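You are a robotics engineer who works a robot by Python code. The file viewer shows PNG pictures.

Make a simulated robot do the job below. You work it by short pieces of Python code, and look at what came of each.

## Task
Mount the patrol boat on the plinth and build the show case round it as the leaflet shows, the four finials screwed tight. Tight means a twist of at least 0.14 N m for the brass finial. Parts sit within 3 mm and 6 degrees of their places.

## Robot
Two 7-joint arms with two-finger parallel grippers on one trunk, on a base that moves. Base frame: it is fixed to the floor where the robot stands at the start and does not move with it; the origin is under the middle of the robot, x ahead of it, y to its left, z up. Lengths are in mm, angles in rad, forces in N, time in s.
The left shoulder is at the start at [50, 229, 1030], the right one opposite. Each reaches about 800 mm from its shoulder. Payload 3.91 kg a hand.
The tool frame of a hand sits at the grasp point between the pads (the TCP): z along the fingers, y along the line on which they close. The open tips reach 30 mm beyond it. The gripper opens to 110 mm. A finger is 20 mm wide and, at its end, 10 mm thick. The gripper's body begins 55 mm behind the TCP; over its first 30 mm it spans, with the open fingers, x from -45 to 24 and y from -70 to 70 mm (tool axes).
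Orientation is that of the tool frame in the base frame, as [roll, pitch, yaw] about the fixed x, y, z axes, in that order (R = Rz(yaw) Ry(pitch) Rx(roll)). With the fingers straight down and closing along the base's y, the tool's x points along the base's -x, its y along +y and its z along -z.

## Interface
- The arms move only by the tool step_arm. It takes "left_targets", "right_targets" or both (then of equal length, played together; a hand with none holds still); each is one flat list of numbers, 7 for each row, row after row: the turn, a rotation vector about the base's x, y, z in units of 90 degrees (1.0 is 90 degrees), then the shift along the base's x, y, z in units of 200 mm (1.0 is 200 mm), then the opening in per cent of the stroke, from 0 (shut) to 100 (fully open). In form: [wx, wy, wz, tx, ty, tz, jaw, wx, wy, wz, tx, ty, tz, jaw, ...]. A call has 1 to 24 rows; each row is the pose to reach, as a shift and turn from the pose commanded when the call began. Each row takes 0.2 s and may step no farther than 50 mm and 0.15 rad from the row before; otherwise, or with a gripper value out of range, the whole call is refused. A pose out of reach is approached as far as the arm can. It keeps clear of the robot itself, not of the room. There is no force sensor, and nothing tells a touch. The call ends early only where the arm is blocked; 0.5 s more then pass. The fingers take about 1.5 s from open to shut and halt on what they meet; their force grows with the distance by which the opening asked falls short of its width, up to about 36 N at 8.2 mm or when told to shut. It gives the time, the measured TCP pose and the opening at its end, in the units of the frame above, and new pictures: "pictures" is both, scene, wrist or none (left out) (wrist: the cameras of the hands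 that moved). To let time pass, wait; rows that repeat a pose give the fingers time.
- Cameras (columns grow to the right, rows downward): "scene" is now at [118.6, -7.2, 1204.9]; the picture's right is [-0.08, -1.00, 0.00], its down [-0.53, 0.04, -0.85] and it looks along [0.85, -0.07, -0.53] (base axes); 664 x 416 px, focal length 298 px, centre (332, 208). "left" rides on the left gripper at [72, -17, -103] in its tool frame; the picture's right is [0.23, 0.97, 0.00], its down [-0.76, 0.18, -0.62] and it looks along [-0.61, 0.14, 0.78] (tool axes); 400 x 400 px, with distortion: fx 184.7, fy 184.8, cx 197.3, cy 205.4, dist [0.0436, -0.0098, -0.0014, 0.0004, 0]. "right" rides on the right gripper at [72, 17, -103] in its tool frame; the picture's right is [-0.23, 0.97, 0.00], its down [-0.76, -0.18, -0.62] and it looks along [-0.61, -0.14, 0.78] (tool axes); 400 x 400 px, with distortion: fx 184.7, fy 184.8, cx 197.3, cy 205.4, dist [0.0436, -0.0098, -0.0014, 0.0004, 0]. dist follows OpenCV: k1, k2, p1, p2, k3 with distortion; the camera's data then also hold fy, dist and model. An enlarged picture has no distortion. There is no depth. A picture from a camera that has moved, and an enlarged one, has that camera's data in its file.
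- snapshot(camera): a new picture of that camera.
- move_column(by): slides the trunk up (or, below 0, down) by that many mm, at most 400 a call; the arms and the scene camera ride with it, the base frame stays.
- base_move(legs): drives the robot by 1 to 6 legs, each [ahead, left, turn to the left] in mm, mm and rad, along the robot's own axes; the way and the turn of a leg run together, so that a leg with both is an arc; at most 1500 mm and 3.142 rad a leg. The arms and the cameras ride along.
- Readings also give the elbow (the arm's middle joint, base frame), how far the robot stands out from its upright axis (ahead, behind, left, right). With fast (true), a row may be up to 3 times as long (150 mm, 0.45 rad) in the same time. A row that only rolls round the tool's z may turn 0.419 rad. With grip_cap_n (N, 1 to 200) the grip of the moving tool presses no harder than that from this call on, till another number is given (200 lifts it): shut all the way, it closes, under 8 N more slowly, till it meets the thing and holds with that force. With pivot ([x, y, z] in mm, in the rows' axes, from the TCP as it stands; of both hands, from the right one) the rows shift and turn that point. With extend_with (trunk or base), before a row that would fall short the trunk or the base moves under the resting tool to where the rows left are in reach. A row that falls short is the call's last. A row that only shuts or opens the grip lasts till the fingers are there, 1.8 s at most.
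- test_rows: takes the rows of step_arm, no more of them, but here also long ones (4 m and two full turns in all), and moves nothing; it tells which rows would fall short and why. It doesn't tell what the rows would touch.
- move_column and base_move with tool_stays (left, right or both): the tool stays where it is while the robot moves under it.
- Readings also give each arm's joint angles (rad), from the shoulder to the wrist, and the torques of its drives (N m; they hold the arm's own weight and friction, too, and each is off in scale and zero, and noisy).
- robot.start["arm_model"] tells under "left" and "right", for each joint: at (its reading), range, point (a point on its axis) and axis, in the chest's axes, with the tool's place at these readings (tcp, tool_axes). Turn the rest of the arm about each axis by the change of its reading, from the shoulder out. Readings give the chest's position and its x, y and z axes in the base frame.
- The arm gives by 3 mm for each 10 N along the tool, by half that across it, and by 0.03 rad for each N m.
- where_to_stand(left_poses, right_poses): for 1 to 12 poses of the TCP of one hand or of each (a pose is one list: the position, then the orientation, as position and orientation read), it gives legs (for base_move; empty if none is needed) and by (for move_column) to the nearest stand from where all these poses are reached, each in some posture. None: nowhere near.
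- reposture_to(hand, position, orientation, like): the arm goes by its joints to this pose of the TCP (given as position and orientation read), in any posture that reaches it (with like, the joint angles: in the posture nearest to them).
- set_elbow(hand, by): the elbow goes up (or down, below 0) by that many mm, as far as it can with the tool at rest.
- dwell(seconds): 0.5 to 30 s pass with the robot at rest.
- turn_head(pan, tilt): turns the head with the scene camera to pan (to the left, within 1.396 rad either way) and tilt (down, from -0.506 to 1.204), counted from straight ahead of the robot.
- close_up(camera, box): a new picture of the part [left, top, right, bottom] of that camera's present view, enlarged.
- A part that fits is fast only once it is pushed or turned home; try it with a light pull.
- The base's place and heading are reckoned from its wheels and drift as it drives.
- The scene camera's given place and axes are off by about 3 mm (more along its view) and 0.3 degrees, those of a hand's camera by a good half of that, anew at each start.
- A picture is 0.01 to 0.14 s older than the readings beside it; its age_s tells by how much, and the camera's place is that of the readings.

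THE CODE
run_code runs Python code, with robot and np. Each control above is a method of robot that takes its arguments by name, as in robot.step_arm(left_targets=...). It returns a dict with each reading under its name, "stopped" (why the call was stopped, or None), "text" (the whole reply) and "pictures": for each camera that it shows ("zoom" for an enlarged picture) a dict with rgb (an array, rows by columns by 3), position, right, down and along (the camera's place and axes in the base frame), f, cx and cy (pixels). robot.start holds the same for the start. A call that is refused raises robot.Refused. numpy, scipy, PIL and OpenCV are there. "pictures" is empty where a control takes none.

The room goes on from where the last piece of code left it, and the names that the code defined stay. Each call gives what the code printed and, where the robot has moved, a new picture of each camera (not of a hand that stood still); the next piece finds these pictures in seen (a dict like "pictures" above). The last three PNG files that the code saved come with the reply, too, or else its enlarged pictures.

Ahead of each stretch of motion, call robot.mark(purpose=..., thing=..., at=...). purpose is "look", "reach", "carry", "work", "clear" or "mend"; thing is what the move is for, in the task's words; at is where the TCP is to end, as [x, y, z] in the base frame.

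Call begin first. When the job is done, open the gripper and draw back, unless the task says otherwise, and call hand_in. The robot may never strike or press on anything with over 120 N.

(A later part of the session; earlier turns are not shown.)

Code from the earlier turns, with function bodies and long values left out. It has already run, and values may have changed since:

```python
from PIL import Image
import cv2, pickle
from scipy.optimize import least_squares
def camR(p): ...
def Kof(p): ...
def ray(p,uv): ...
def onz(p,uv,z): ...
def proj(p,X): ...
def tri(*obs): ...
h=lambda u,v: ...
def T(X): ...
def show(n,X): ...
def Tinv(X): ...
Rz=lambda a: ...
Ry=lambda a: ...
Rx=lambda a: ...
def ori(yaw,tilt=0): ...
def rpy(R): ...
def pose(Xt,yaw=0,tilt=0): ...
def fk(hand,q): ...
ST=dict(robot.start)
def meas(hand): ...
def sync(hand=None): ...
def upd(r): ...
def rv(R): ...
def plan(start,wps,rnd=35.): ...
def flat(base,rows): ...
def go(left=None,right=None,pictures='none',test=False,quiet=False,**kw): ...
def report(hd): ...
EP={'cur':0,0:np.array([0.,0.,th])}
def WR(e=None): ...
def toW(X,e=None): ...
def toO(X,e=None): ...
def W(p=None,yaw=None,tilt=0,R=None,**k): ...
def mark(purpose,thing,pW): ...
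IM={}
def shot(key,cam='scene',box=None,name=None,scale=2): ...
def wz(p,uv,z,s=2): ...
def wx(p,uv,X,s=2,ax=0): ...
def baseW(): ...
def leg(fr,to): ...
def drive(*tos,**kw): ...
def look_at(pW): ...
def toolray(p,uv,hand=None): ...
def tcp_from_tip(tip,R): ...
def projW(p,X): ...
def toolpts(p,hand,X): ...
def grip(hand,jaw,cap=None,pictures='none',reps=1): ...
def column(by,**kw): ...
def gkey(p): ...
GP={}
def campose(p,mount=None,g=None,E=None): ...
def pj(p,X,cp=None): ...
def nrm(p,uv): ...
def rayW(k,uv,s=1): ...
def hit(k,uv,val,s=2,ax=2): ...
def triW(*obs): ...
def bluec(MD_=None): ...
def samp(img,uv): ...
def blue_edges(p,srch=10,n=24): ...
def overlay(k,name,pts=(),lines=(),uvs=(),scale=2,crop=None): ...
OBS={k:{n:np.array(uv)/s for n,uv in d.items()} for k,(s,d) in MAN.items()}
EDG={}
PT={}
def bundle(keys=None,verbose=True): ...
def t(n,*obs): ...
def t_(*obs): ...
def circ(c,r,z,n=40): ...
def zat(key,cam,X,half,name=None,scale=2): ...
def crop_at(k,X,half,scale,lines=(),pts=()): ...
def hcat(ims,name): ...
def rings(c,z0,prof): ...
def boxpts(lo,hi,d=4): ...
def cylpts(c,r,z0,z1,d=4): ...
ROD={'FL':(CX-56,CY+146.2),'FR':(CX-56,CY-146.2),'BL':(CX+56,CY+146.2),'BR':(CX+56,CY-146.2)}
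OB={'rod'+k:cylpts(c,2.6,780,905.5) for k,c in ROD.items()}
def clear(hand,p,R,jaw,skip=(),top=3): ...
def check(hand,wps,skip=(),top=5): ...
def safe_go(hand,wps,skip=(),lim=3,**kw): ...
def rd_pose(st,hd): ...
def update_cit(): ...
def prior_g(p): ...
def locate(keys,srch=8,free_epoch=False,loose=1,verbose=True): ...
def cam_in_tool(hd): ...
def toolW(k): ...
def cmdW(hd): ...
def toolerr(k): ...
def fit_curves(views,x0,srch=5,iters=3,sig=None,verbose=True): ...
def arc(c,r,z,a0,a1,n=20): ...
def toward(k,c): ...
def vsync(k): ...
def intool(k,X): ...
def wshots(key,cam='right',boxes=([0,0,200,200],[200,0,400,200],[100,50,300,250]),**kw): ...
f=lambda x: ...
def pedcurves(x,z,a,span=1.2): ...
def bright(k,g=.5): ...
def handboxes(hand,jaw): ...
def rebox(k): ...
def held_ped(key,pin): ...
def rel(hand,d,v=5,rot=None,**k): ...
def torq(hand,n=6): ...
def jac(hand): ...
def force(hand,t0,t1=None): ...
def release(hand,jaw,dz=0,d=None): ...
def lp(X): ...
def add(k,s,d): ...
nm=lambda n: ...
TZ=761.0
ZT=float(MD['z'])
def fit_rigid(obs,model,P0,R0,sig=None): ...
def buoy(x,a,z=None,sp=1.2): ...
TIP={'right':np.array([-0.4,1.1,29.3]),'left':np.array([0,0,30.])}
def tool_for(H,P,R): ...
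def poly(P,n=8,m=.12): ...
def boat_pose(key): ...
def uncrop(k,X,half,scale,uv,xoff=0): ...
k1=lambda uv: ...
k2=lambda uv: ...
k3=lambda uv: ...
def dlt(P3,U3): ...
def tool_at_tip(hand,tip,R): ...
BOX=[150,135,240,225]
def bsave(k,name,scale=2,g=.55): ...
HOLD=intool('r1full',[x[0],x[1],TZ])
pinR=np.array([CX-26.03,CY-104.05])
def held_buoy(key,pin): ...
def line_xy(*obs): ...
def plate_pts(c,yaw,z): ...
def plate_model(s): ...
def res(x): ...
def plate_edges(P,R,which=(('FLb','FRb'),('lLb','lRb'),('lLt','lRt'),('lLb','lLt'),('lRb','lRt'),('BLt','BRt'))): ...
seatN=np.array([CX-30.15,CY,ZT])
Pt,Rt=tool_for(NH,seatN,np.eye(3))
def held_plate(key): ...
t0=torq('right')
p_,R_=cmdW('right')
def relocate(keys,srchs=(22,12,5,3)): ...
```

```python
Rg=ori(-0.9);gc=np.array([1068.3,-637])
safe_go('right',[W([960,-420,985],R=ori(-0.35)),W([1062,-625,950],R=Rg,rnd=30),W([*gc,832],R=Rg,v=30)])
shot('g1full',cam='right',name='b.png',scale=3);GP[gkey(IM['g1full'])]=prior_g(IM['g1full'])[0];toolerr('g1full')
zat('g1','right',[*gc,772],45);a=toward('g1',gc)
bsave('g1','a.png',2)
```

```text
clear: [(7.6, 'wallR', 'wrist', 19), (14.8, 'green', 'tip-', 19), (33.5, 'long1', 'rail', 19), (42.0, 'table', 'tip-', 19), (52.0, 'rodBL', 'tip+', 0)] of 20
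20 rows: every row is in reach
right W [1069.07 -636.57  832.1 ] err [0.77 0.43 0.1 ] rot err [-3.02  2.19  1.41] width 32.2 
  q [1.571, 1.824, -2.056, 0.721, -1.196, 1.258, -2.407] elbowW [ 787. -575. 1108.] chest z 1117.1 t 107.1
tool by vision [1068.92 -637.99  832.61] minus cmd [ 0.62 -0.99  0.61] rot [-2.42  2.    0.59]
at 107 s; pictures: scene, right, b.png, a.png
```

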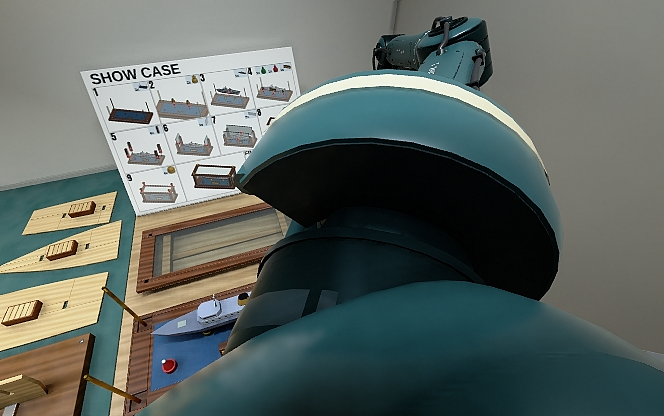

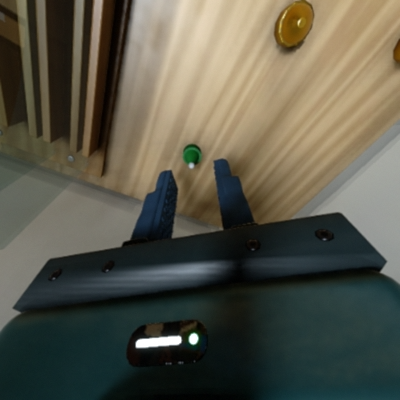

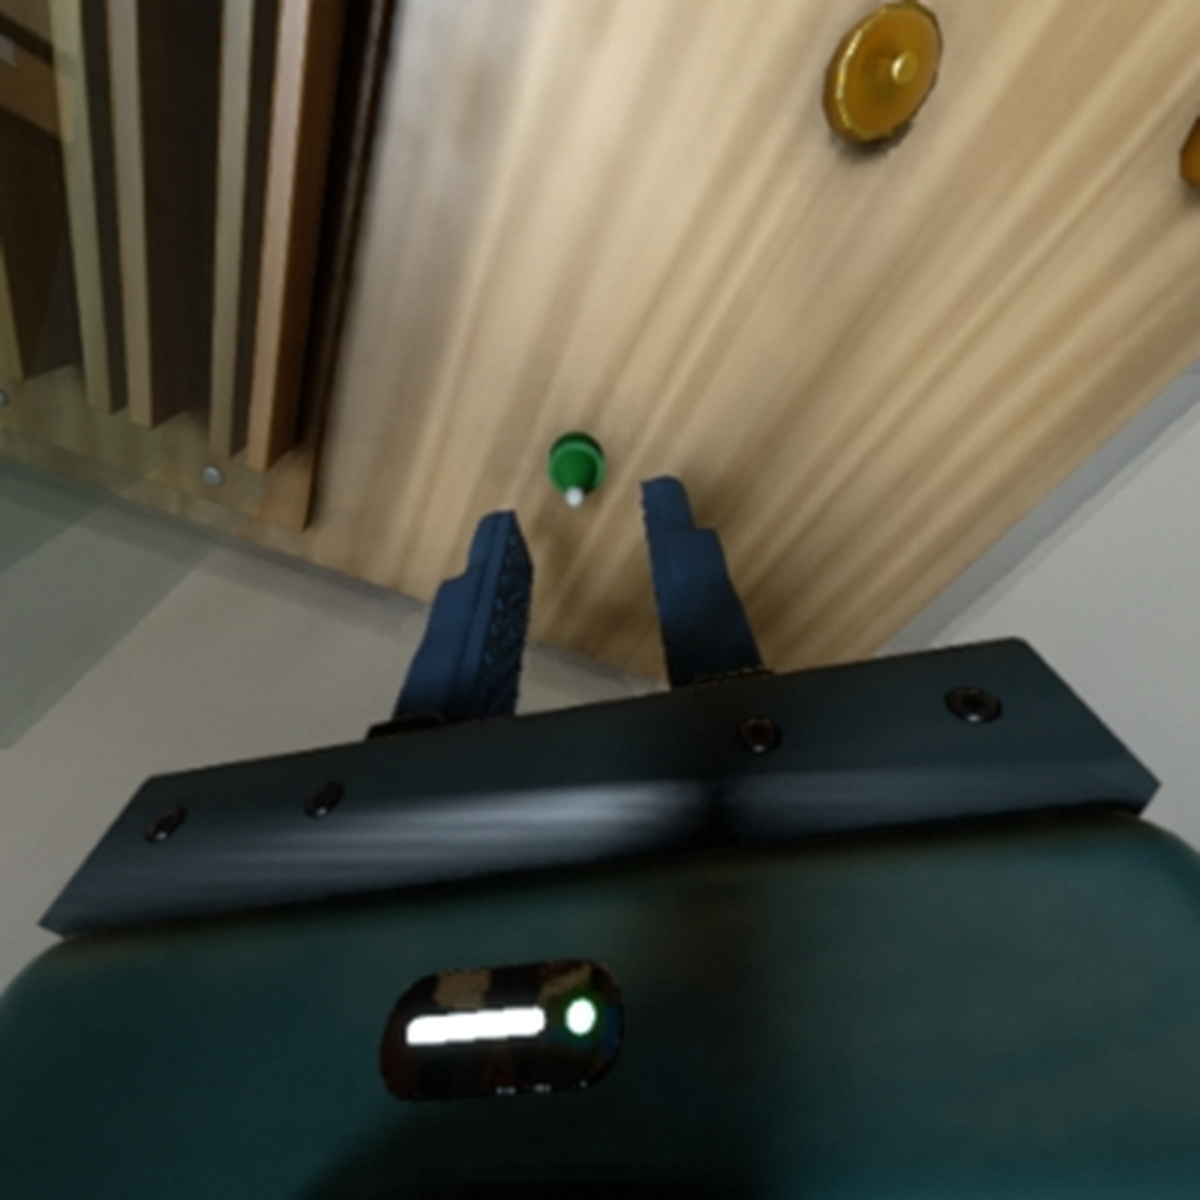

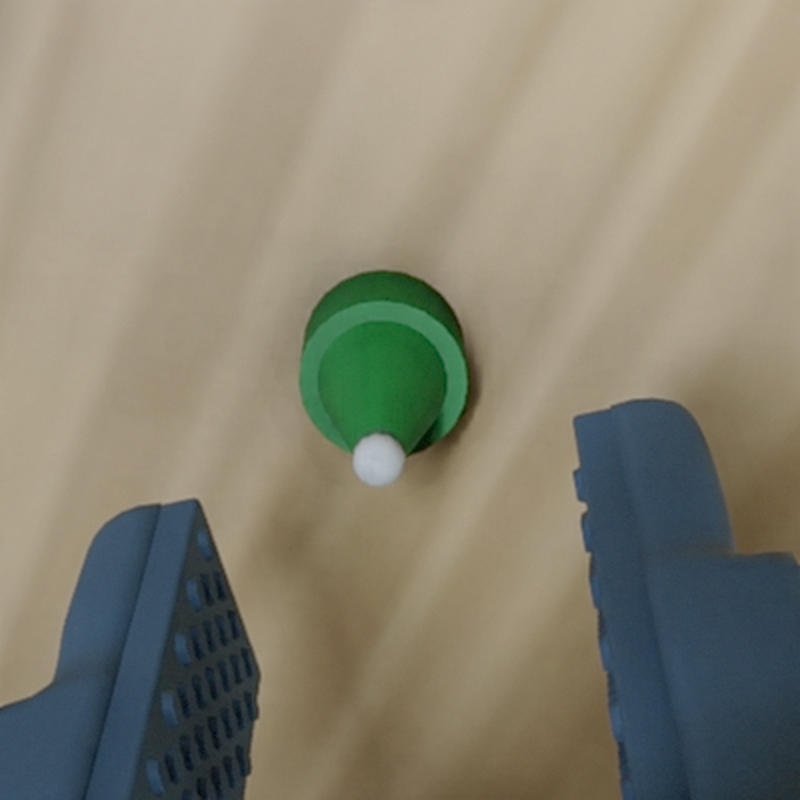

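```python
f=lambda x:[arc(x,9.09,x[2],a-1.3,a+1.3),arc(x,9.09,x[2]+9.12,a-2.4,a+2.4,40)]
xz=fit_curves([('g1',f)],[*gc,TZ],srch=10)
x=fit_curves([('g1',lambda x:f([x[0],x[1],TZ]))],xz[:2],srch=4);gc=x.copy()
zat('f3R','right',[1091,-528,772],32)
vsync('g1full')
gp=tool_at_tip('right',[*gc,TZ+1.0],Rg)
safe_go('right',[W(gp,R=Rg,v=14,jaw=27)],lim=-1)
grip('right',0,cap=9)
shot('g2full',cam='right');GP[gkey(IM['g2full'])]=prior_g(IM['g2full'])[0];toolerr('g2full')
shot('g2',cam='right',box=BOX);a=toward('g2',gc)
x=fit_curves([('g2',lambda x:buoy([x[0],x[1],9.09,9.12],a,sp=.9))],gc,srch=6)
HOLDr=HOLD.copy();HOLD=intool('g2full',[x[0],x[1],TZ]);print('HOLD',HOLD,'red was',HOLDr)
bsave('g2','a.png');bsave('f3R','b.png')
```

```text
fit [1067.02 -638.68  757.54] med 0.26
fit [1066.49 -637.5 ] med 0.36
clear: [(1.3, 'table', 'tip-', 3), (2.4, 'green', 'fing+', 3), (6.7, 'wallR', 'wrist', 3), (20.5, 'long1', 'body', 3), (43.5, 'rack', 'fing-', 3)] of 4
4 rows: every row is in reach
right W [1065.18 -637.52  791.6 ] err [-0.19  0.36  0.3 ] rot err [ 7.39 -1.27  0.4 ] width 26.8 
  q [1.705, 1.772, -2.4, 0.658, -0.993, 1.145, -2.475] elbowW [ 799. -560. 1098.] chest z 1117.1 t 108.2
right W [1065.18 -637.52  791.7 ] err [-0.19  0.36  0.4 ] rot err [ 7.39 -1.27  0.4 ] width 17.1 
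  q [1.705, 1.772, -2.398, 0.66, -0.993, 1.145, -2.475] elbowW [ 799. -560. 1098.] chest z 1117.1 t 109.4
tool by vision [1064.85 -638.38  791.6 ] minus cmd [-0.53 -0.5   0.3 ] rot [ 8.5  -0.75  0.58]
fit [1066.07 -637.64] med 0.24
HOLD [-0.37  1.24 30.6 ] red was [ 0.52  1.35 30.69]
at 109 s; pictures: scene, right, a.png, b.png
```

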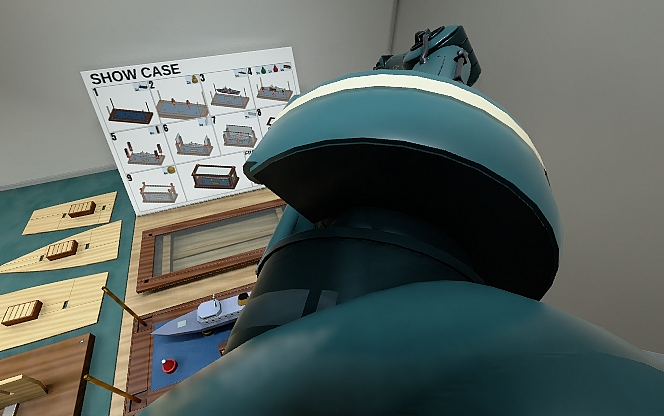

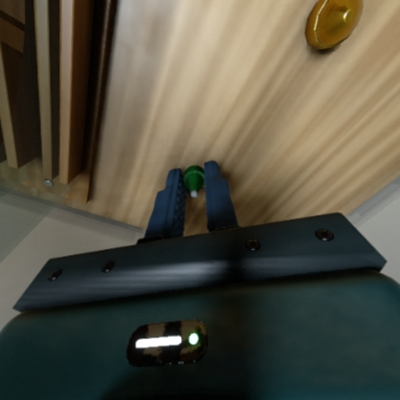

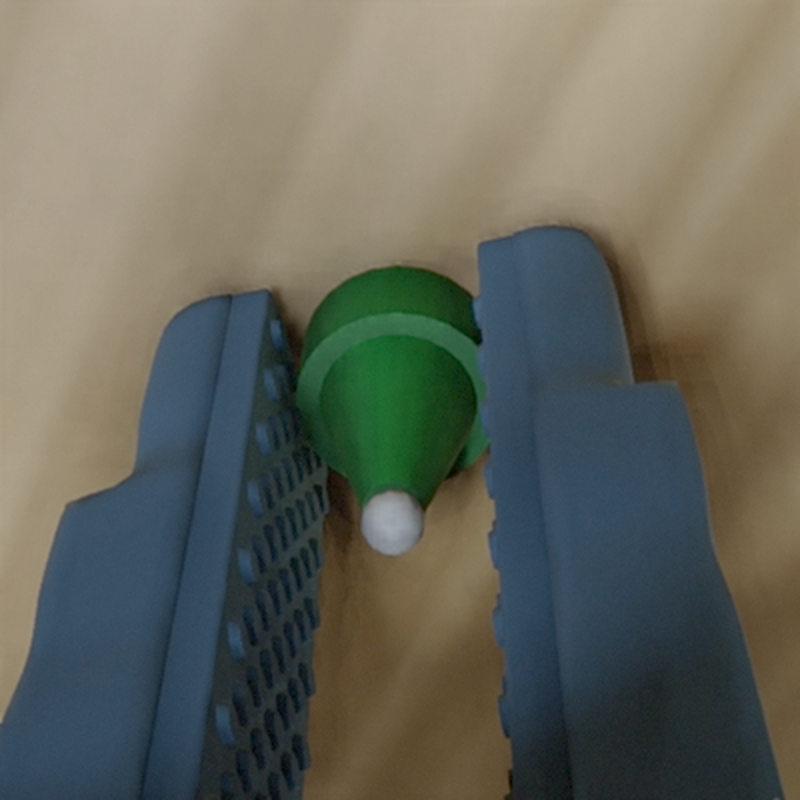

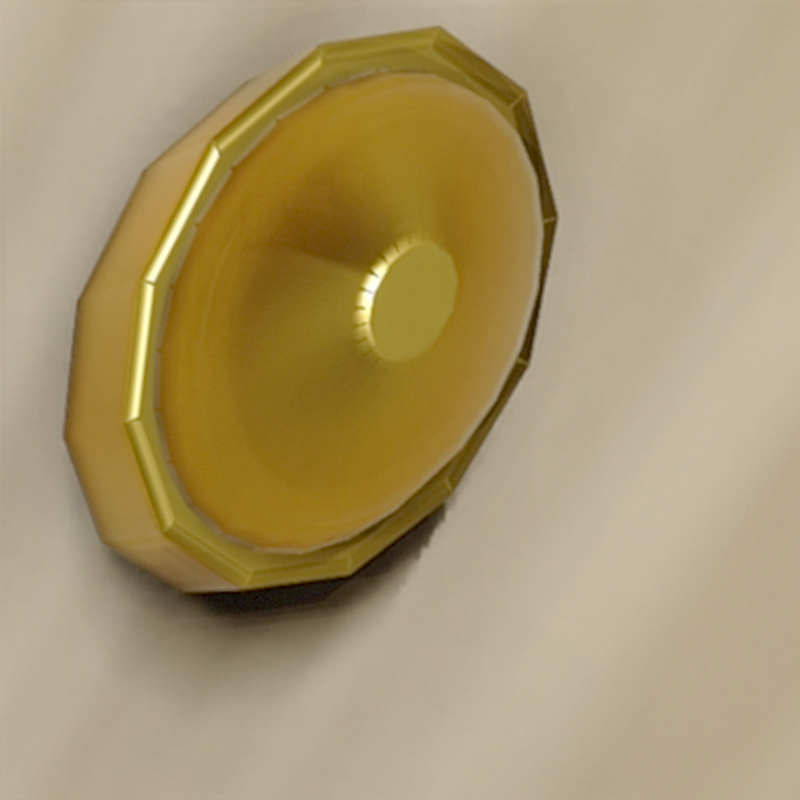

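```python
del OB['green']
mark('carry','green buoy',[*pinR,815])
p_,R_=cmdW('right')
go(right=[W(p_+[-2,2,18],R=R_,v=9)])
shot('g3',cam='right',box=BOX);bsave('g3','a.png')
d=np.abs(cv2.phaseCorrelate(IM['g2']['rgb'][130:280,150:240,1].astype(np.float32),IM['g3']['rgb'][130:280,150:240,1].astype(np.float32))[0]);print('shift px',d)
assert d.max()<2 and ST['right_width']>16
safe_go('right',[W(p_+[-6,10,140],R=R_,v=32),W([960,-450,960],R=ori(-0.1),v=38),W([820,-150,965],R=ori(1.3),v=38)])
shot('g4',cam='right',box=BOX);bsave('g4','b.png')
```

```text
right W [1061.98 -636.37  809.3 ] err [-1.39 -0.49  0.  ] rot err [ 6.61 -1.9  -0.6 ] width 17.1 
  q [1.59, 1.822, -2.176, 0.738, -1.108, 1.183, -2.419] elbowW [ 788. -570. 1103.] chest z 1117.1 t 110.3
shift px [0.   0.04]
clear: [(9.1, 'wallR', 'wrist', 0), (23.4, 'long1', 'rail', 0), (25.0, 'table', 'tip+', 0), (49.5, 'long2', 'body', 0), (58.8, 'slots', 'fing-', 0)] of 22
22 rows: every row is in reach
right W [ 817.6  -150.76  964.6 ] err [-2.4  -0.76 -0.4 ] rot err [-4.39  2.87 -0.41] width 17.1 
  q [1.339, 1.339, -1.175, 2.14, -1.518, 1.745, -2.648] elbowW [ 863. -441. 1100.] chest z 1115.9 t 115.1
at 115 s; pictures: scene, right, a.png, b.png
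```

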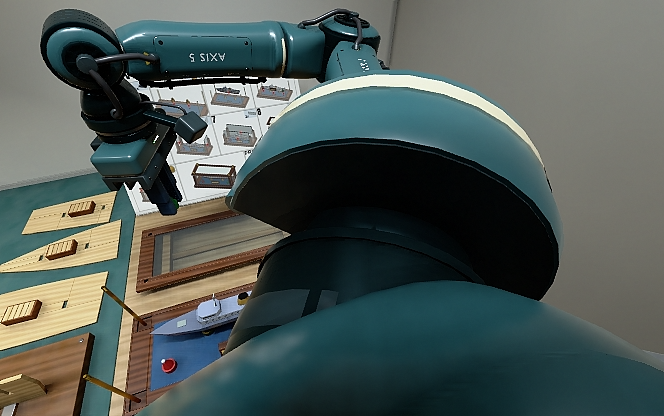

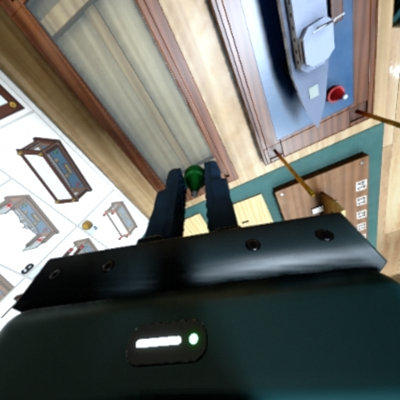

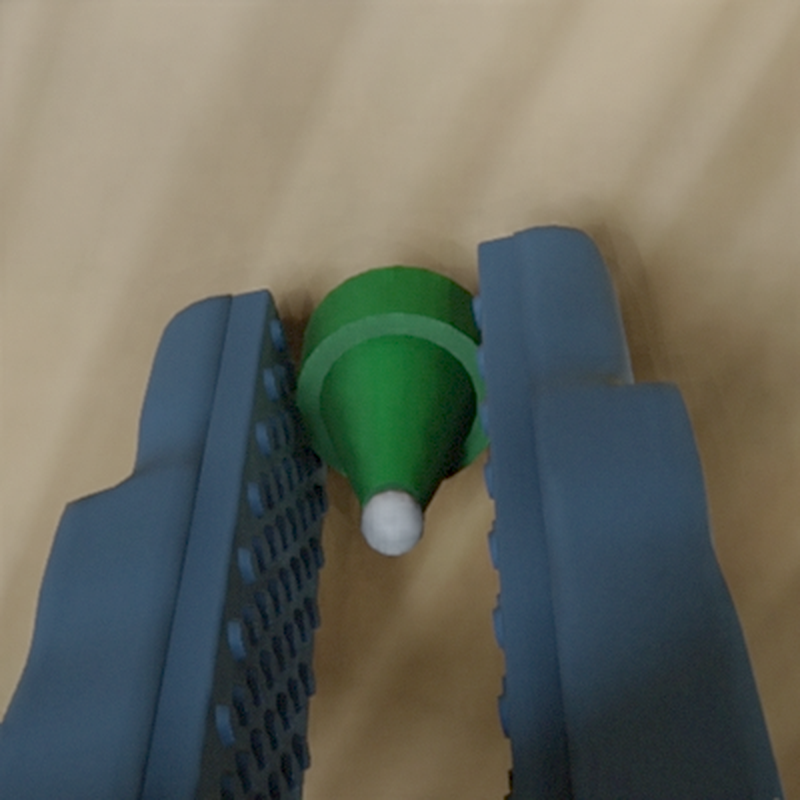

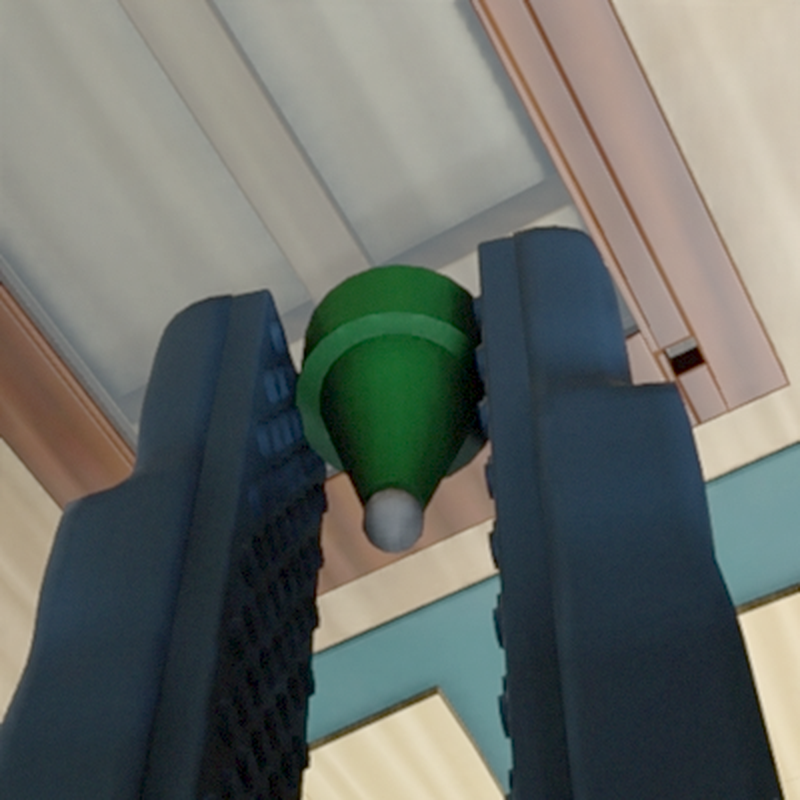

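```python
shot('g4full',cam='right');shot('g4q',cam='right',box=[220,0,400,180]);locate('g4q')
shot('g4lid1',cam='right',box=[130,0,210,80]);bsave('g4lid1','a.png',2.5,.7)
shot('g4lid2',cam='right',box=[100,150,180,230]);bsave('g4lid2','b.png',2.5,.7)
drive([305,-95,0.0])
look_at([720,-300,780])
shot('h0s',box=[190,150,420,294]);shot('h0full');shot('h0Rfull',cam='right');shot('h0R',cam='right',box=[200,0,400,200]);shot('h0Lfull',cam='left');shot('h0L',cam='left',box=[130,115,240,225])
relocate(['h0full','h0Rfull','h0Lfull'],srchs=(10,6,3));relocate(['h0s','h0R','h0L'],srchs=(6,3))
overlay('h0s','c.png',pts=[PT[n] for n in PT if n[0] in 'hsp'],uvs=[u for e,u in EDG['h0s']])
```

```text
locate ['g4q'] n 28 edges [10  0  7 11] rms 0.1 g-g0 [ 0.08  0.74  0.2  -0.76 -0.22  0.78]
stopped None baseW [ 302.6  -105.8    -0.02] epoch 4
left W [685.55 152.47 960.3 ] err [0. 0. 0.] rot err [0. 0. 0.] width 108.2 
  q [1.62, 1.407, -1.618, 2.047, 2.08, -1.227, -1.026] elbowW [ 443.  430. 1117.] chest z 1114.4 t 118.0
right W [ 656.09 -439.22  965.3 ] err [0. 0. 0.] rot err [0. 0. 0.] width 17.1 
  q [1.339, 1.342, -1.175, 2.142, -1.517, 1.742, -2.646] elbowW [ 429. -630. 1103.] chest z 1114.4 t 118.0
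relocate [  0.95   1.17 -29.54] {'h0full': [23, 12, 6, 11], 'h0Rfull': [12, 12, 19, 0], 'h0Lfull': [24, 8, 24, 12]} rms 0.45 g [-0.06  0.34  0.43 -0.27 -0.09  0.02  0.2  -0.54  0.44  0.68 -0.12 -0.47 -0.54  0.31  0.37 -0.97 -1.3  -0.34] baseW [ 301.42 -106.46    0.01]
relocate [-0.1  -1.11  1.74] {'h0s': [22, 12, 3, 11], 'h0R': [13, 12, 19, 0], 'h0L': [24, 8, 24, 12]} rms 0.24 g [-0.14  0.49  0.12 -0.79 -0.3   0.13  0.06 -0.59  0.64  0.74 -0.4  -0.87 -0.39  0.27  0.41 -0.84 -0.99  0.58] baseW [ 301.83 -105.42    0.  ]
at 120 s; pictures: scene, right, left, a.png, b.png, c.png
```

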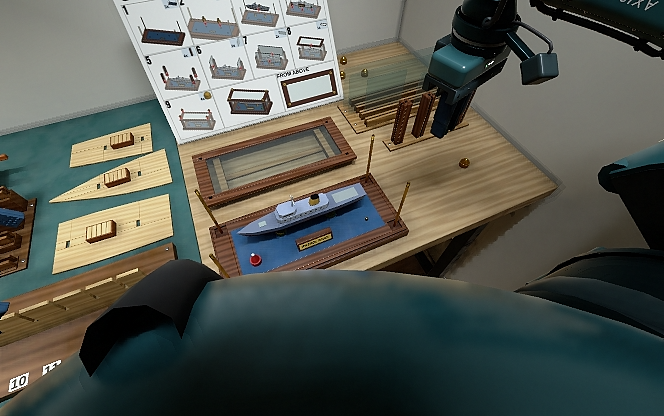

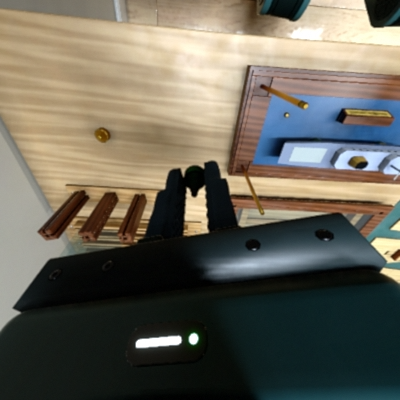

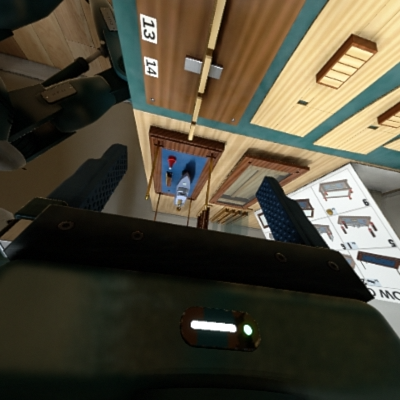

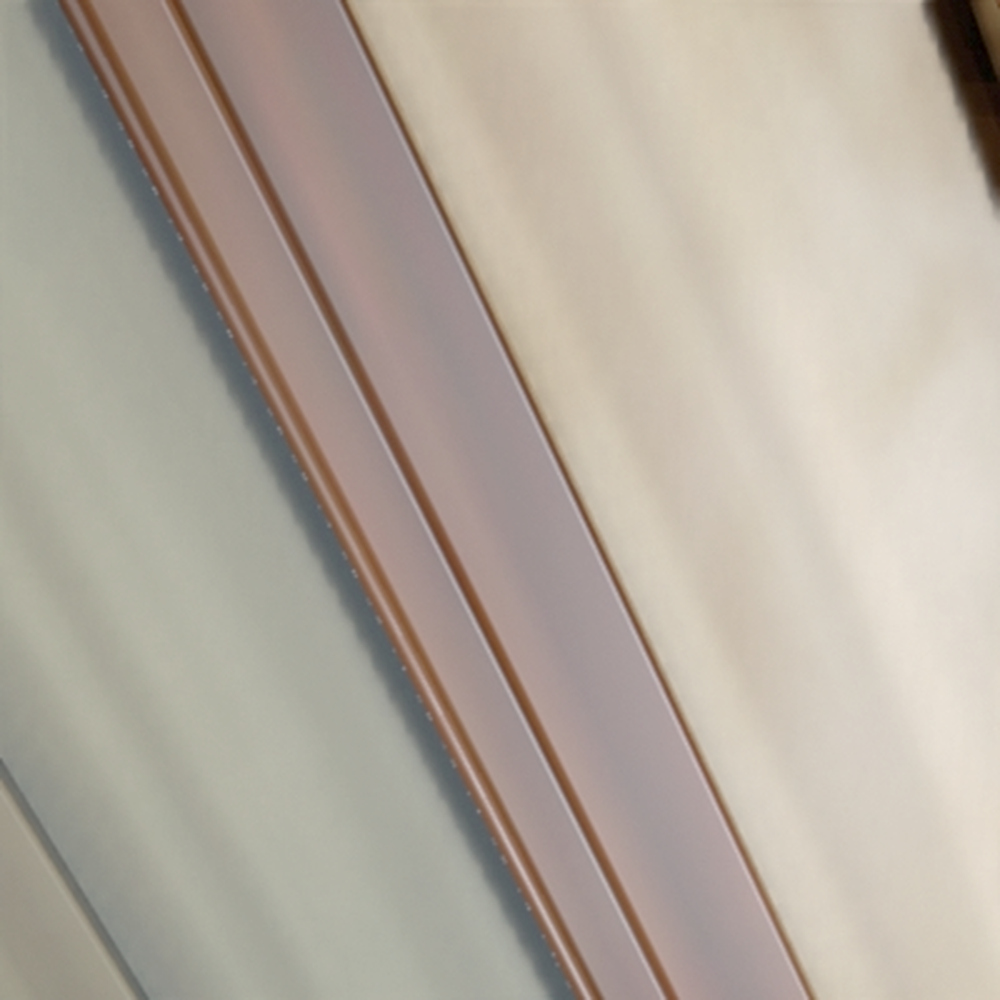

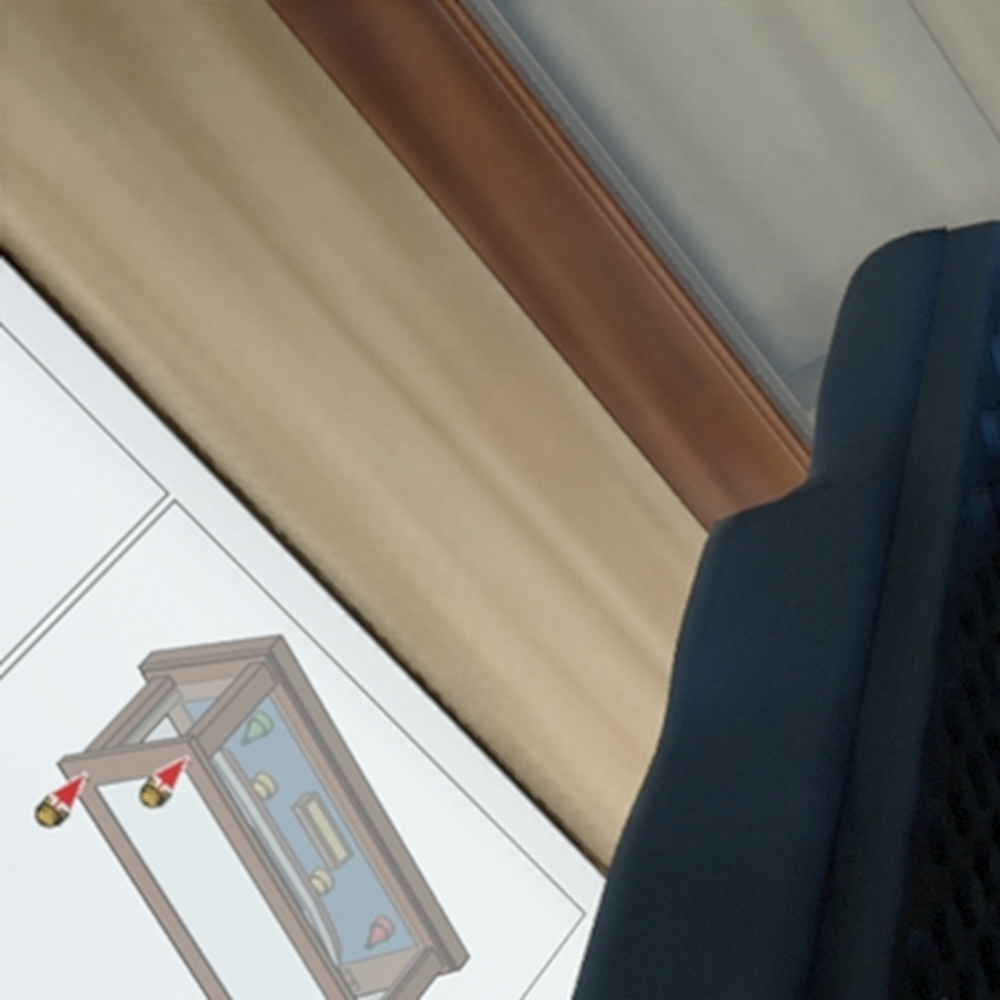

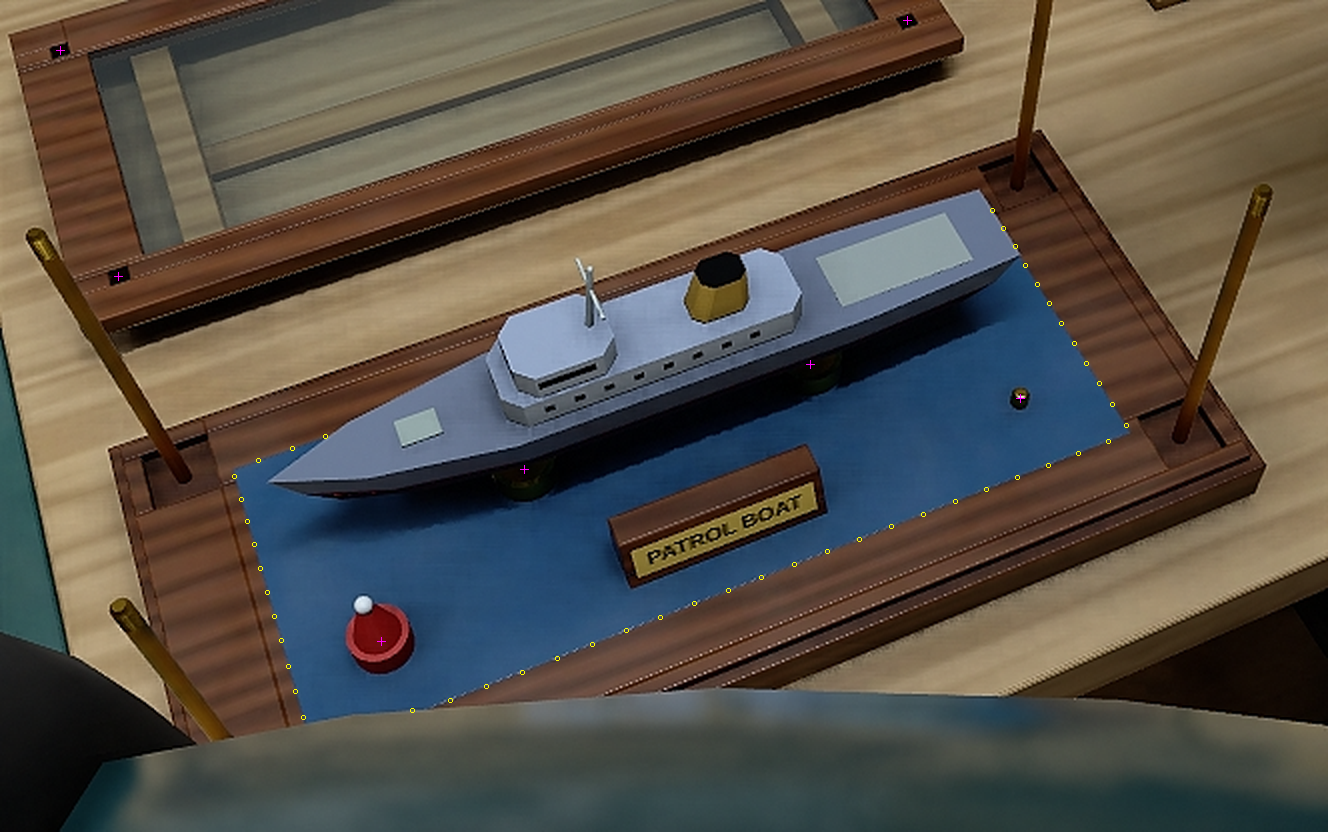

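```python
vsync('h0Rfull')
Rr_=ori(0.35);tg=np.r_[pinR,ZT]-Rr_@HOLD
safe_go('right',[W([654,-372,915],R=Rr_,v=34),W(tg+[0,0,68],R=Rr_,v=30,rnd=15),W(tg+[0,0,24],R=Rr_,v=22,rnd=5),W(tg+[0,0,8.5],R=Rr_,v=10)])
x,zz=held_buoy('g5',pinR)
```

```text
clear: [(5.6, 'boat', 'fing-', 9), (9.5, 'plinth', 'tip+', 9), (13.8, 'rodFR', 'body', 9), (33.5, 'table', 'tip-', 9), (34.8, 'rodBR', 'body', 8)] of 10
10 rows: every row is in reach
right W [ 643.66 -303.36  825.  ] err [-1.39 -0.02  1.54] rot err [-3.29 -4.39 -0.61] width 17.1 
  q [1.073, 0.993, -1.388, 2.227, -1.932, 1.545, -2.274] elbowW [ 521. -577. 1031.] chest z 1114.3 t 122.1
locate ['g5q0', 'g5q1', 'g5q2'] n 29 edges [27  2  0  0] rms 0.17 g-g0 [ 0.92  0.09  0.19 -0.15  0.08  1.56]
tool by vision [ 644.52 -303.17  825.17] minus cmd [-0.53  0.17  1.71] rot [-2.16 -4.28 -2.68]
fit [ 644.3  -301.99] med 0.22
pred [-0.4   0.1  10.21] base off [-0.67  0.06]
at 122 s; pictures: scene, right, a.png
```

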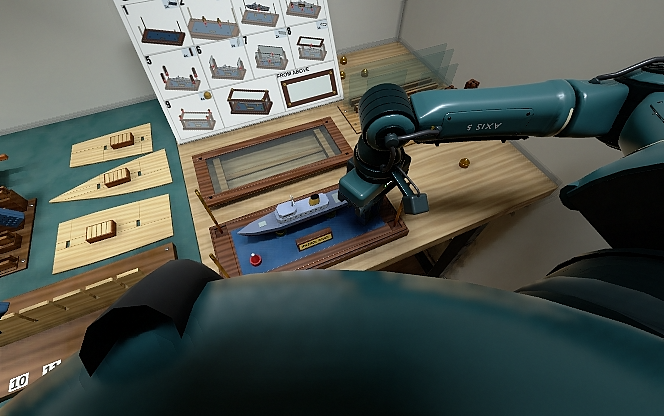

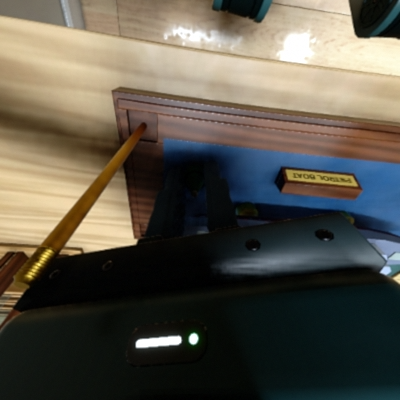

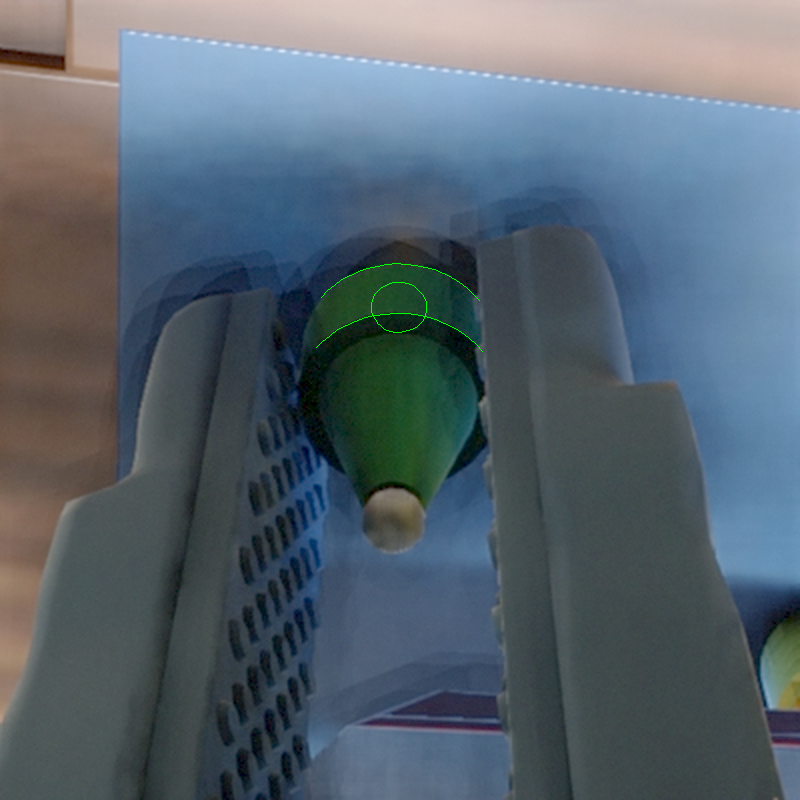

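```python
e=hit('g5',(120,30),ZT)-bluec()[1];print('corner err',e);assert np.linalg.norm(e)<0.6
d=-(x[:2]-pinR)+e[:2]+[-0.1,0];print(d)
t0=torq('right');mark('work','green buoy',tg)
p_=cmdW('right')[0]
go(right=[W(p_+[d[0],d[1],-3],v=3),W(p_+[d[0],d[1],-(zz-ZT)-3.0],v=3)])
force('right',t0)
x,zz=held_buoy('g6',pinR)
```

```text
corner err [ 0.21 -0.06  0.  ]
[ 0.77 -0.12]
right W [ 645.46 -303.27  814.  ] err [-0.36  0.2   3.75] rot err [-2.61 -6.27 -3.62] width 17.2 
  q [1.051, 0.988, -1.401, 2.21, -1.962, 1.522, -2.279] elbowW [ 522. -576. 1025.] chest z 1114.5 t 123.6
dtau [-2.39 -1.08 -1.76 -1.66  0.19 -0.18  0.01] force by hand [-0.06  1.17 -8.91]
locate ['g6q0', 'g6q1', 'g6q2'] n 26 edges [24  2  0  0] rms 0.11 g-g0 [ 1.03 -0.69 -0.04  0.38  0.55  0.26]
tool by vision [ 645.42 -303.35  813.52] minus cmd [-0.41  0.11  3.27] rot [-1.35 -5.22 -4.4 ]
fit [ 645.86 -302.09] med 0.22
pred [ 0.53 -0.05 -1.44] base off [ 0.89 -0.04]
at 124 s; pictures: scene, right, a.png
```

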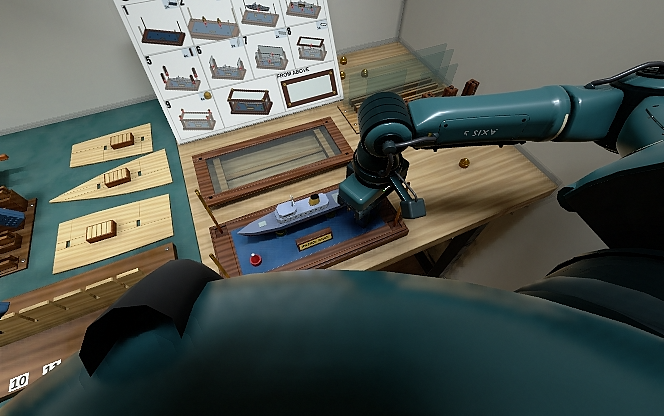

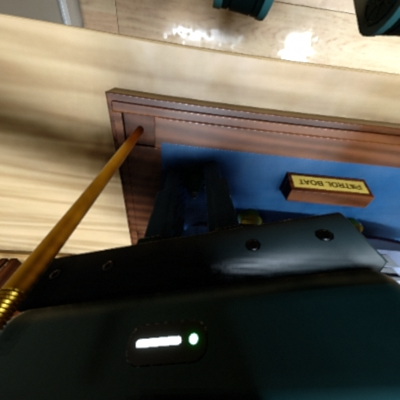

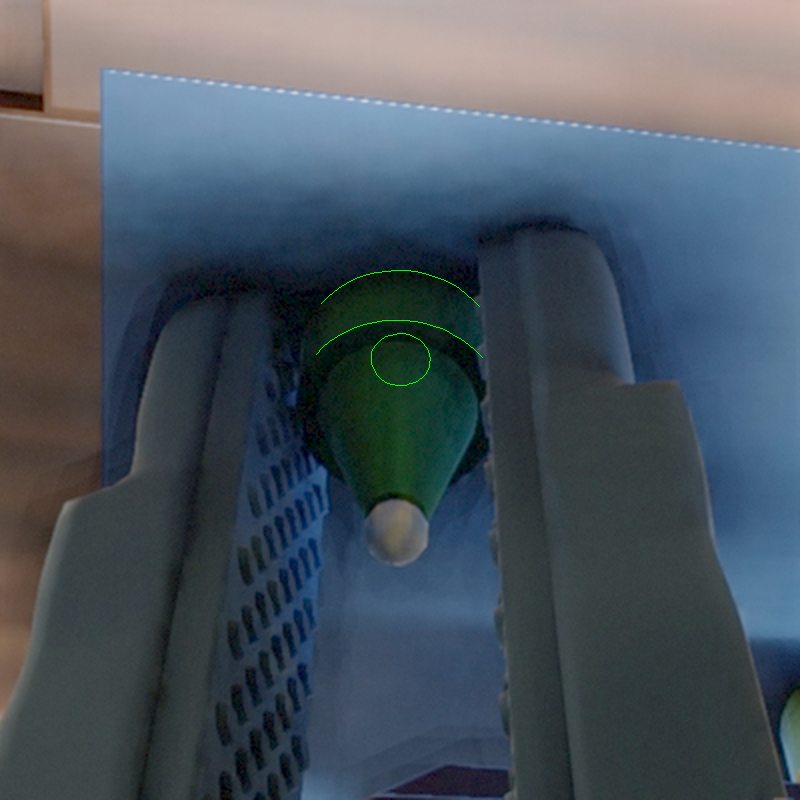

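```python
def rect(k,c,z,half=20,res=.125,g=.55):
    """top view, +X up, +Y left"""
    n=int(2*half/res);s=(np.arange(n)+.5)*res-half;X,Y=np.meshgrid(c[0]-s,c[1]-s,indexing='ij');p=IM[k]
    uv=pj(p,np.c_[X.ravel(),Y.ravel(),np.full(X.size,z)]).reshape(n,n,2).astype(np.float32)-.5
    a=cv2.remap(p['rgb'],uv[...,0],uv[...,1],cv2.INTER_CUBIC);return Image.fromarray((255*(a/255.)**g).astype(np.uint8))
def grid(rows,name):
    w=max(sum(i.width for i in r) for r in rows);o=Image.new('RGB',(w,sum(r[0].height for r in rows)));y=0
    for r in rows:
        x=0
        for i in r: o.paste(i,(x,y));x+=i.width
        y+=r[0].height
    o.save(name)
POST0=[]
for i,(a,b,c) in enumerate([((583,372),(748,350),(653,454)),((784,340),(857,301),(810,402)),((970,307),(951,255),(961,349)),((1155,280),(1043,212),(1105,303))]):
    POST0.append(t('post%d'%(i+1),('s0rack',a,2),('b3rack',b,2),('w0rack',c,2)))
grid([[rect(k,c,874) for c in POST0] for k in('w0rack','s0rack','b3rack')],'a.png')
grid([[rect('h0s',ROD[n],ZT-.3) for n in('FR','BL','BR')]+[rect('g6q2',ROD['FR'],ZT-.3)]],'b.png')
```

```text
post1 [ 817.7  -471.38  873.05] rel [ 146.7  -273.38  873.05] [0.2, 0.6, 0.5]
post2 [ 816.25 -526.68  873.76] rel [ 145.25 -328.68  873.76] [0.3, 0.3, 0.4]
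post3 [ 817.3  -582.48  873.92] rel [ 146.3  -384.48  873.92] [0.3, 0.3, 0.5]
post4 [ 816.65 -638.23  873.89] rel [ 145.65 -440.23  873.89] [0.2, 0.1, 0.2]
at 124 s; pictures: a.png, b.png
```

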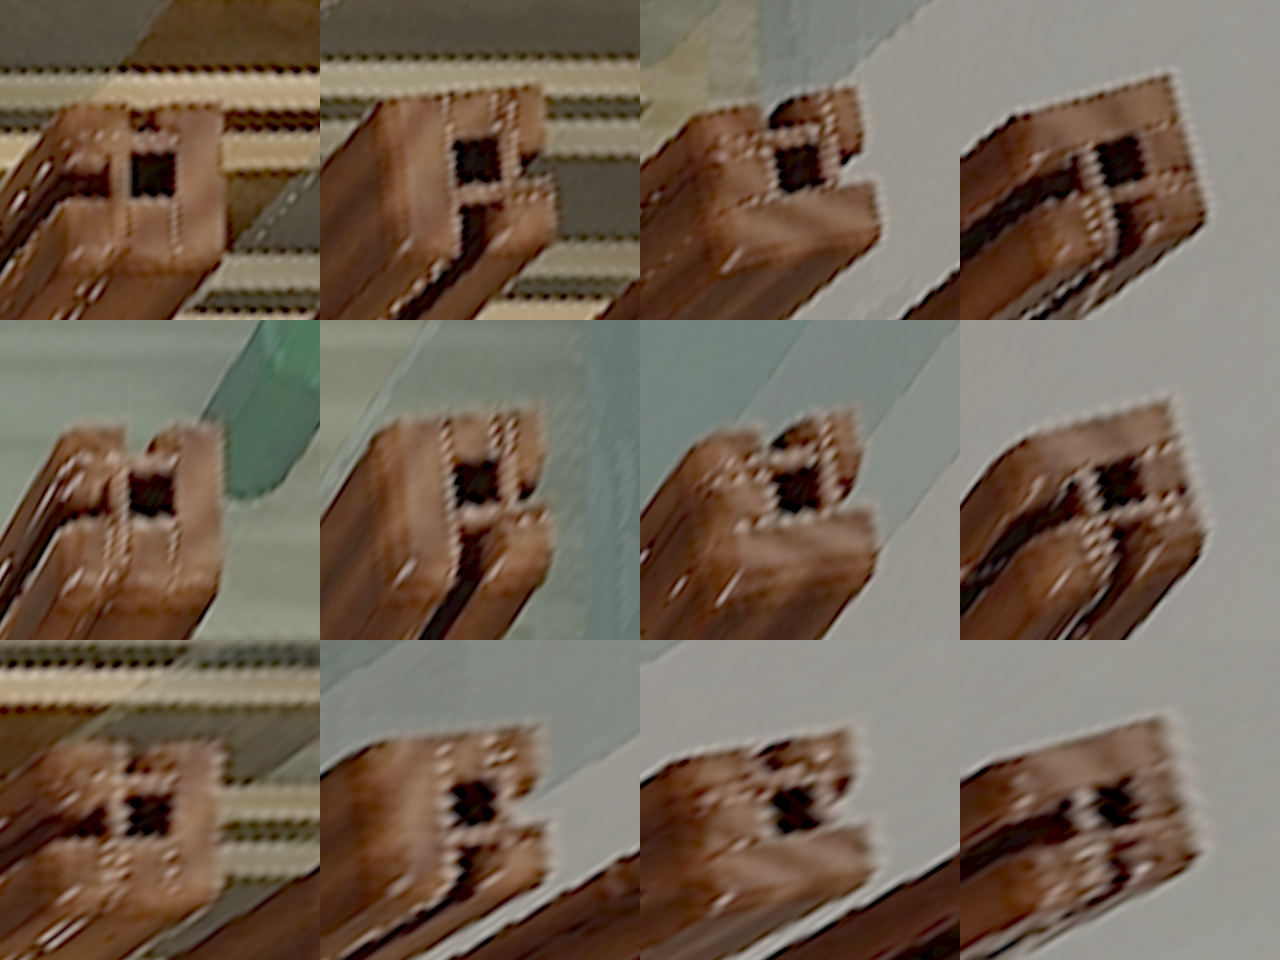

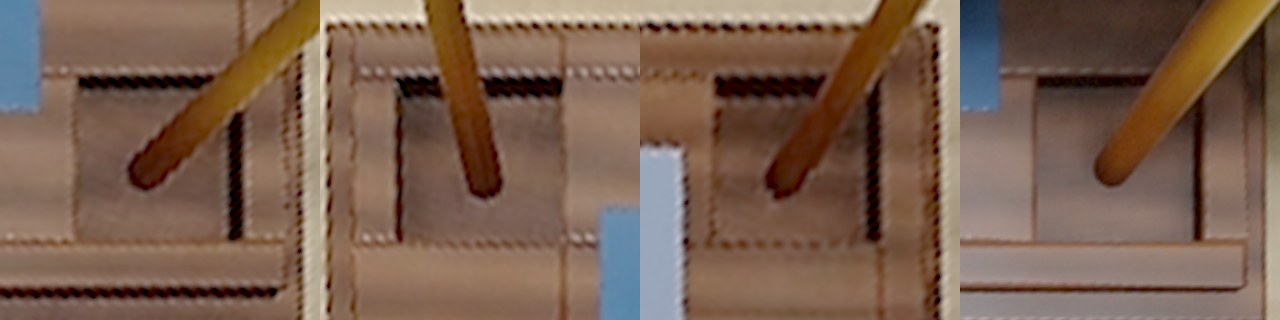

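```python
OB['greenL']=np.concatenate([cylpts(pinR,9,ZT,ZT+9),cylpts(pinR,4,ZT+9,ZT+29)])
EXTRA={'left':{},'right':{}}
_hb2=handboxes
def handboxes(hand,jaw): return dict(_hb2(hand,jaw),**EXTRA[hand])
PC=[np.array([816.5,-470.6]),np.array([816.3,-526.5]),np.array([816.5,-582.3]),np.array([816.6,-638.1])];PYAW=[0,.10,.19,.27];PTO=['FR','BL','FL','BR'];PTOP=874.
def post_pts(c,yaw,z0): return boxpts([-10,-10,0],[10,10,109])@Rz(yaw).T+[c[0],c[1],z0]
for i in range(4): OB['post%d'%(i+1)]=post_pts(PC[i],PYAW[i],765)
p_,R_=cmdW('right');mark('clear','green buoy',p_+[0,0,60])
release('right',24,3.8)
p_,R_=cmdW('right')
Rq=ori(-np.pi/2+PYAW[0]);gp=tool_at_tip('right',[*PC[0],PTOP-38],Rq)
mark('reach','corner post',gp)
safe_go('right',[W(p_+[-1,0,75],R=R_,v=30,rnd=12),W([680,-345,965],R=ori(-0.1),jaw=34),W(gp+[-8,5,95],R=Rq,rnd=20),W(gp+[0,0,52],R=Rq,v=22)],lim=2)
shot('q0plinth',box=[190,150,420,294],name='b.png');locate('q0plinth')
def post_top(key,i):
    shot(key+'full',cam='right');GP[gkey(IM[key+'full'])]=prior_g(IM[key+'full'])[0];toolerr(key+'full')
    zat(key,'right',[*PC[i],PTOP],40)
    hcat([rect(key,PC[i],PTOP,res=.0625)],'a.png')
post_top('q1a',0)
```

```text
right W [ 645.51 -304.53  815.5 ] err [-0.32 -1.07  1.45] rot err [ 1.41  3.7  -3.61] width 23.9 
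  q [1.054, 0.99, -1.398, 2.204, -1.948, 1.524, -2.285] elbowW [ 522. -576. 1025.] chest z 1114.3 t 124.2
clear: [(1.5, 'greenL', 'tip+', 0), (5.0, 'boat', 'fing-', 0), (5.6, 'plinth', 'tip+', 0), (14.3, 'rodFR', 'body', 0), (14.5, 'post1', 'tip+', 19)] of 20
20 rows: every row is in reach
Traceback (most recent call last):
  File "code84", line 14, in <module>
    safe_go('right',[W(p_+[-1,0,75],R=R_,v=30,rnd=12),W([680,-345,965],R=ori(-0.1),jaw=34),W(gp+[-8,5,95],R=Rq,rnd=20),W(gp+[0,0,52],R=Rq,v=22)],lim=2)
    ~~~~~~~^^^^^^^^^^^^^^^^^^^^^^^^^^^^^^^^^^^^^^^^^^^^^^^^^^^^^^^^^^^^^^^^^^^^^^^^^^^^^^^^^^^^^^^^^^^^^^^^^^^^^^^^^^^^^^^^^^^^^^^^^^^^^^^^^^^^^^^^^^^^
  File "code31", line 48, in safe_go
    assert c>=lim,'too close';assert 'every row' in r['text'],'reach'
           ^^^^^^
AssertionError: too close
at 124 s; pictures: scene, right
```

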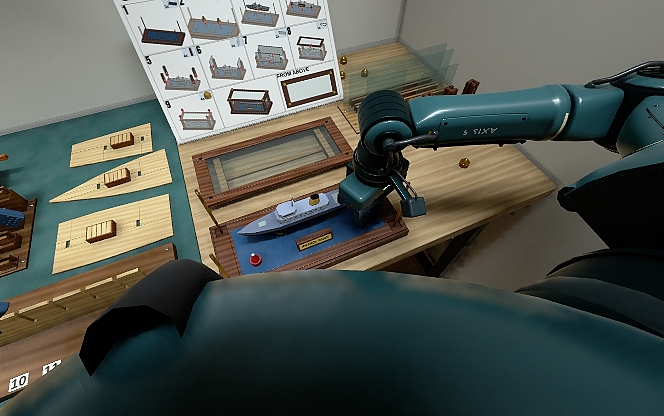

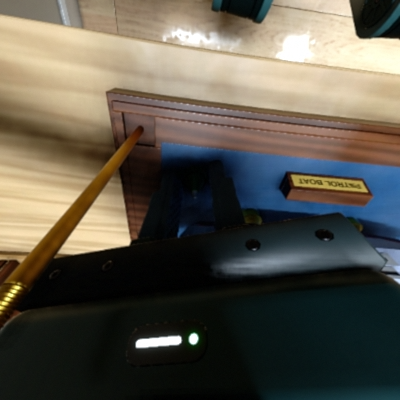

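```python
def handboxes(hand,jaw):
    o=TIP[hand]-[0,0,30];return dict({k:(np.array(a)+o,np.array(b)+o) for k,(a,b) in _hb2(hand,jaw).items()},**EXTRA[hand])
safe_go('right',[W(p_+[-1,0,75],R=R_,v=30,rnd=12),W([680,-345,965],R=ori(-0.1),jaw=34),W(gp+[-8,5,95],R=Rq,rnd=20),W(gp+[0,0,52],R=Rq,v=22)],lim=1.5)
shot('q0plinth',box=[190,150,420,294],name='b.png');locate('q0plinth')
def post_top(key,i):
    shot(key+'full',cam='right');GP[gkey(IM[key+'full'])]=prior_g(IM[key+'full'])[0];toolerr(key+'full')
    zat(key,'right',[*PC[i],PTOP],40)
    hcat([rect(key,PC[i],PTOP,res=.0625)],'a.png')
post_top('q1a',0)
```

```text
clear: [(2.6, 'greenL', 'tip+', 0), (4.6, 'boat', 'fing-', 0), (6.3, 'plinth', 'tip+', 0), (14.7, 'rodFR', 'body', 0), (15.7, 'post1', 'tip+', 19)] of 20
20 rows: every row is in reach
right W [ 814.35 -469.3   917.6 ] err [-1.05  0.9   0.3 ] rot err [-2.    1.59 -1.  ] width 33.5 
  q [1.302, 0.997, -1.21, 1.47, -1.731, 1.691, -1.131] elbowW [ 536. -580. 1076.] chest z 1117.6 t 128.6
locate ['q0plinth'] n 47 edges [21 12  3 11] rms 0.15 g-g0 [-0.42  0.26  0.36 -0.86 -0.95  0.77]
tool by vision [ 813.77 -469.56  917.71] minus cmd [-1.63  0.64  0.41] rot [-1.92  1.8  -0.82]
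at 129 s; pictures: scene, right, b.png, a.png
```

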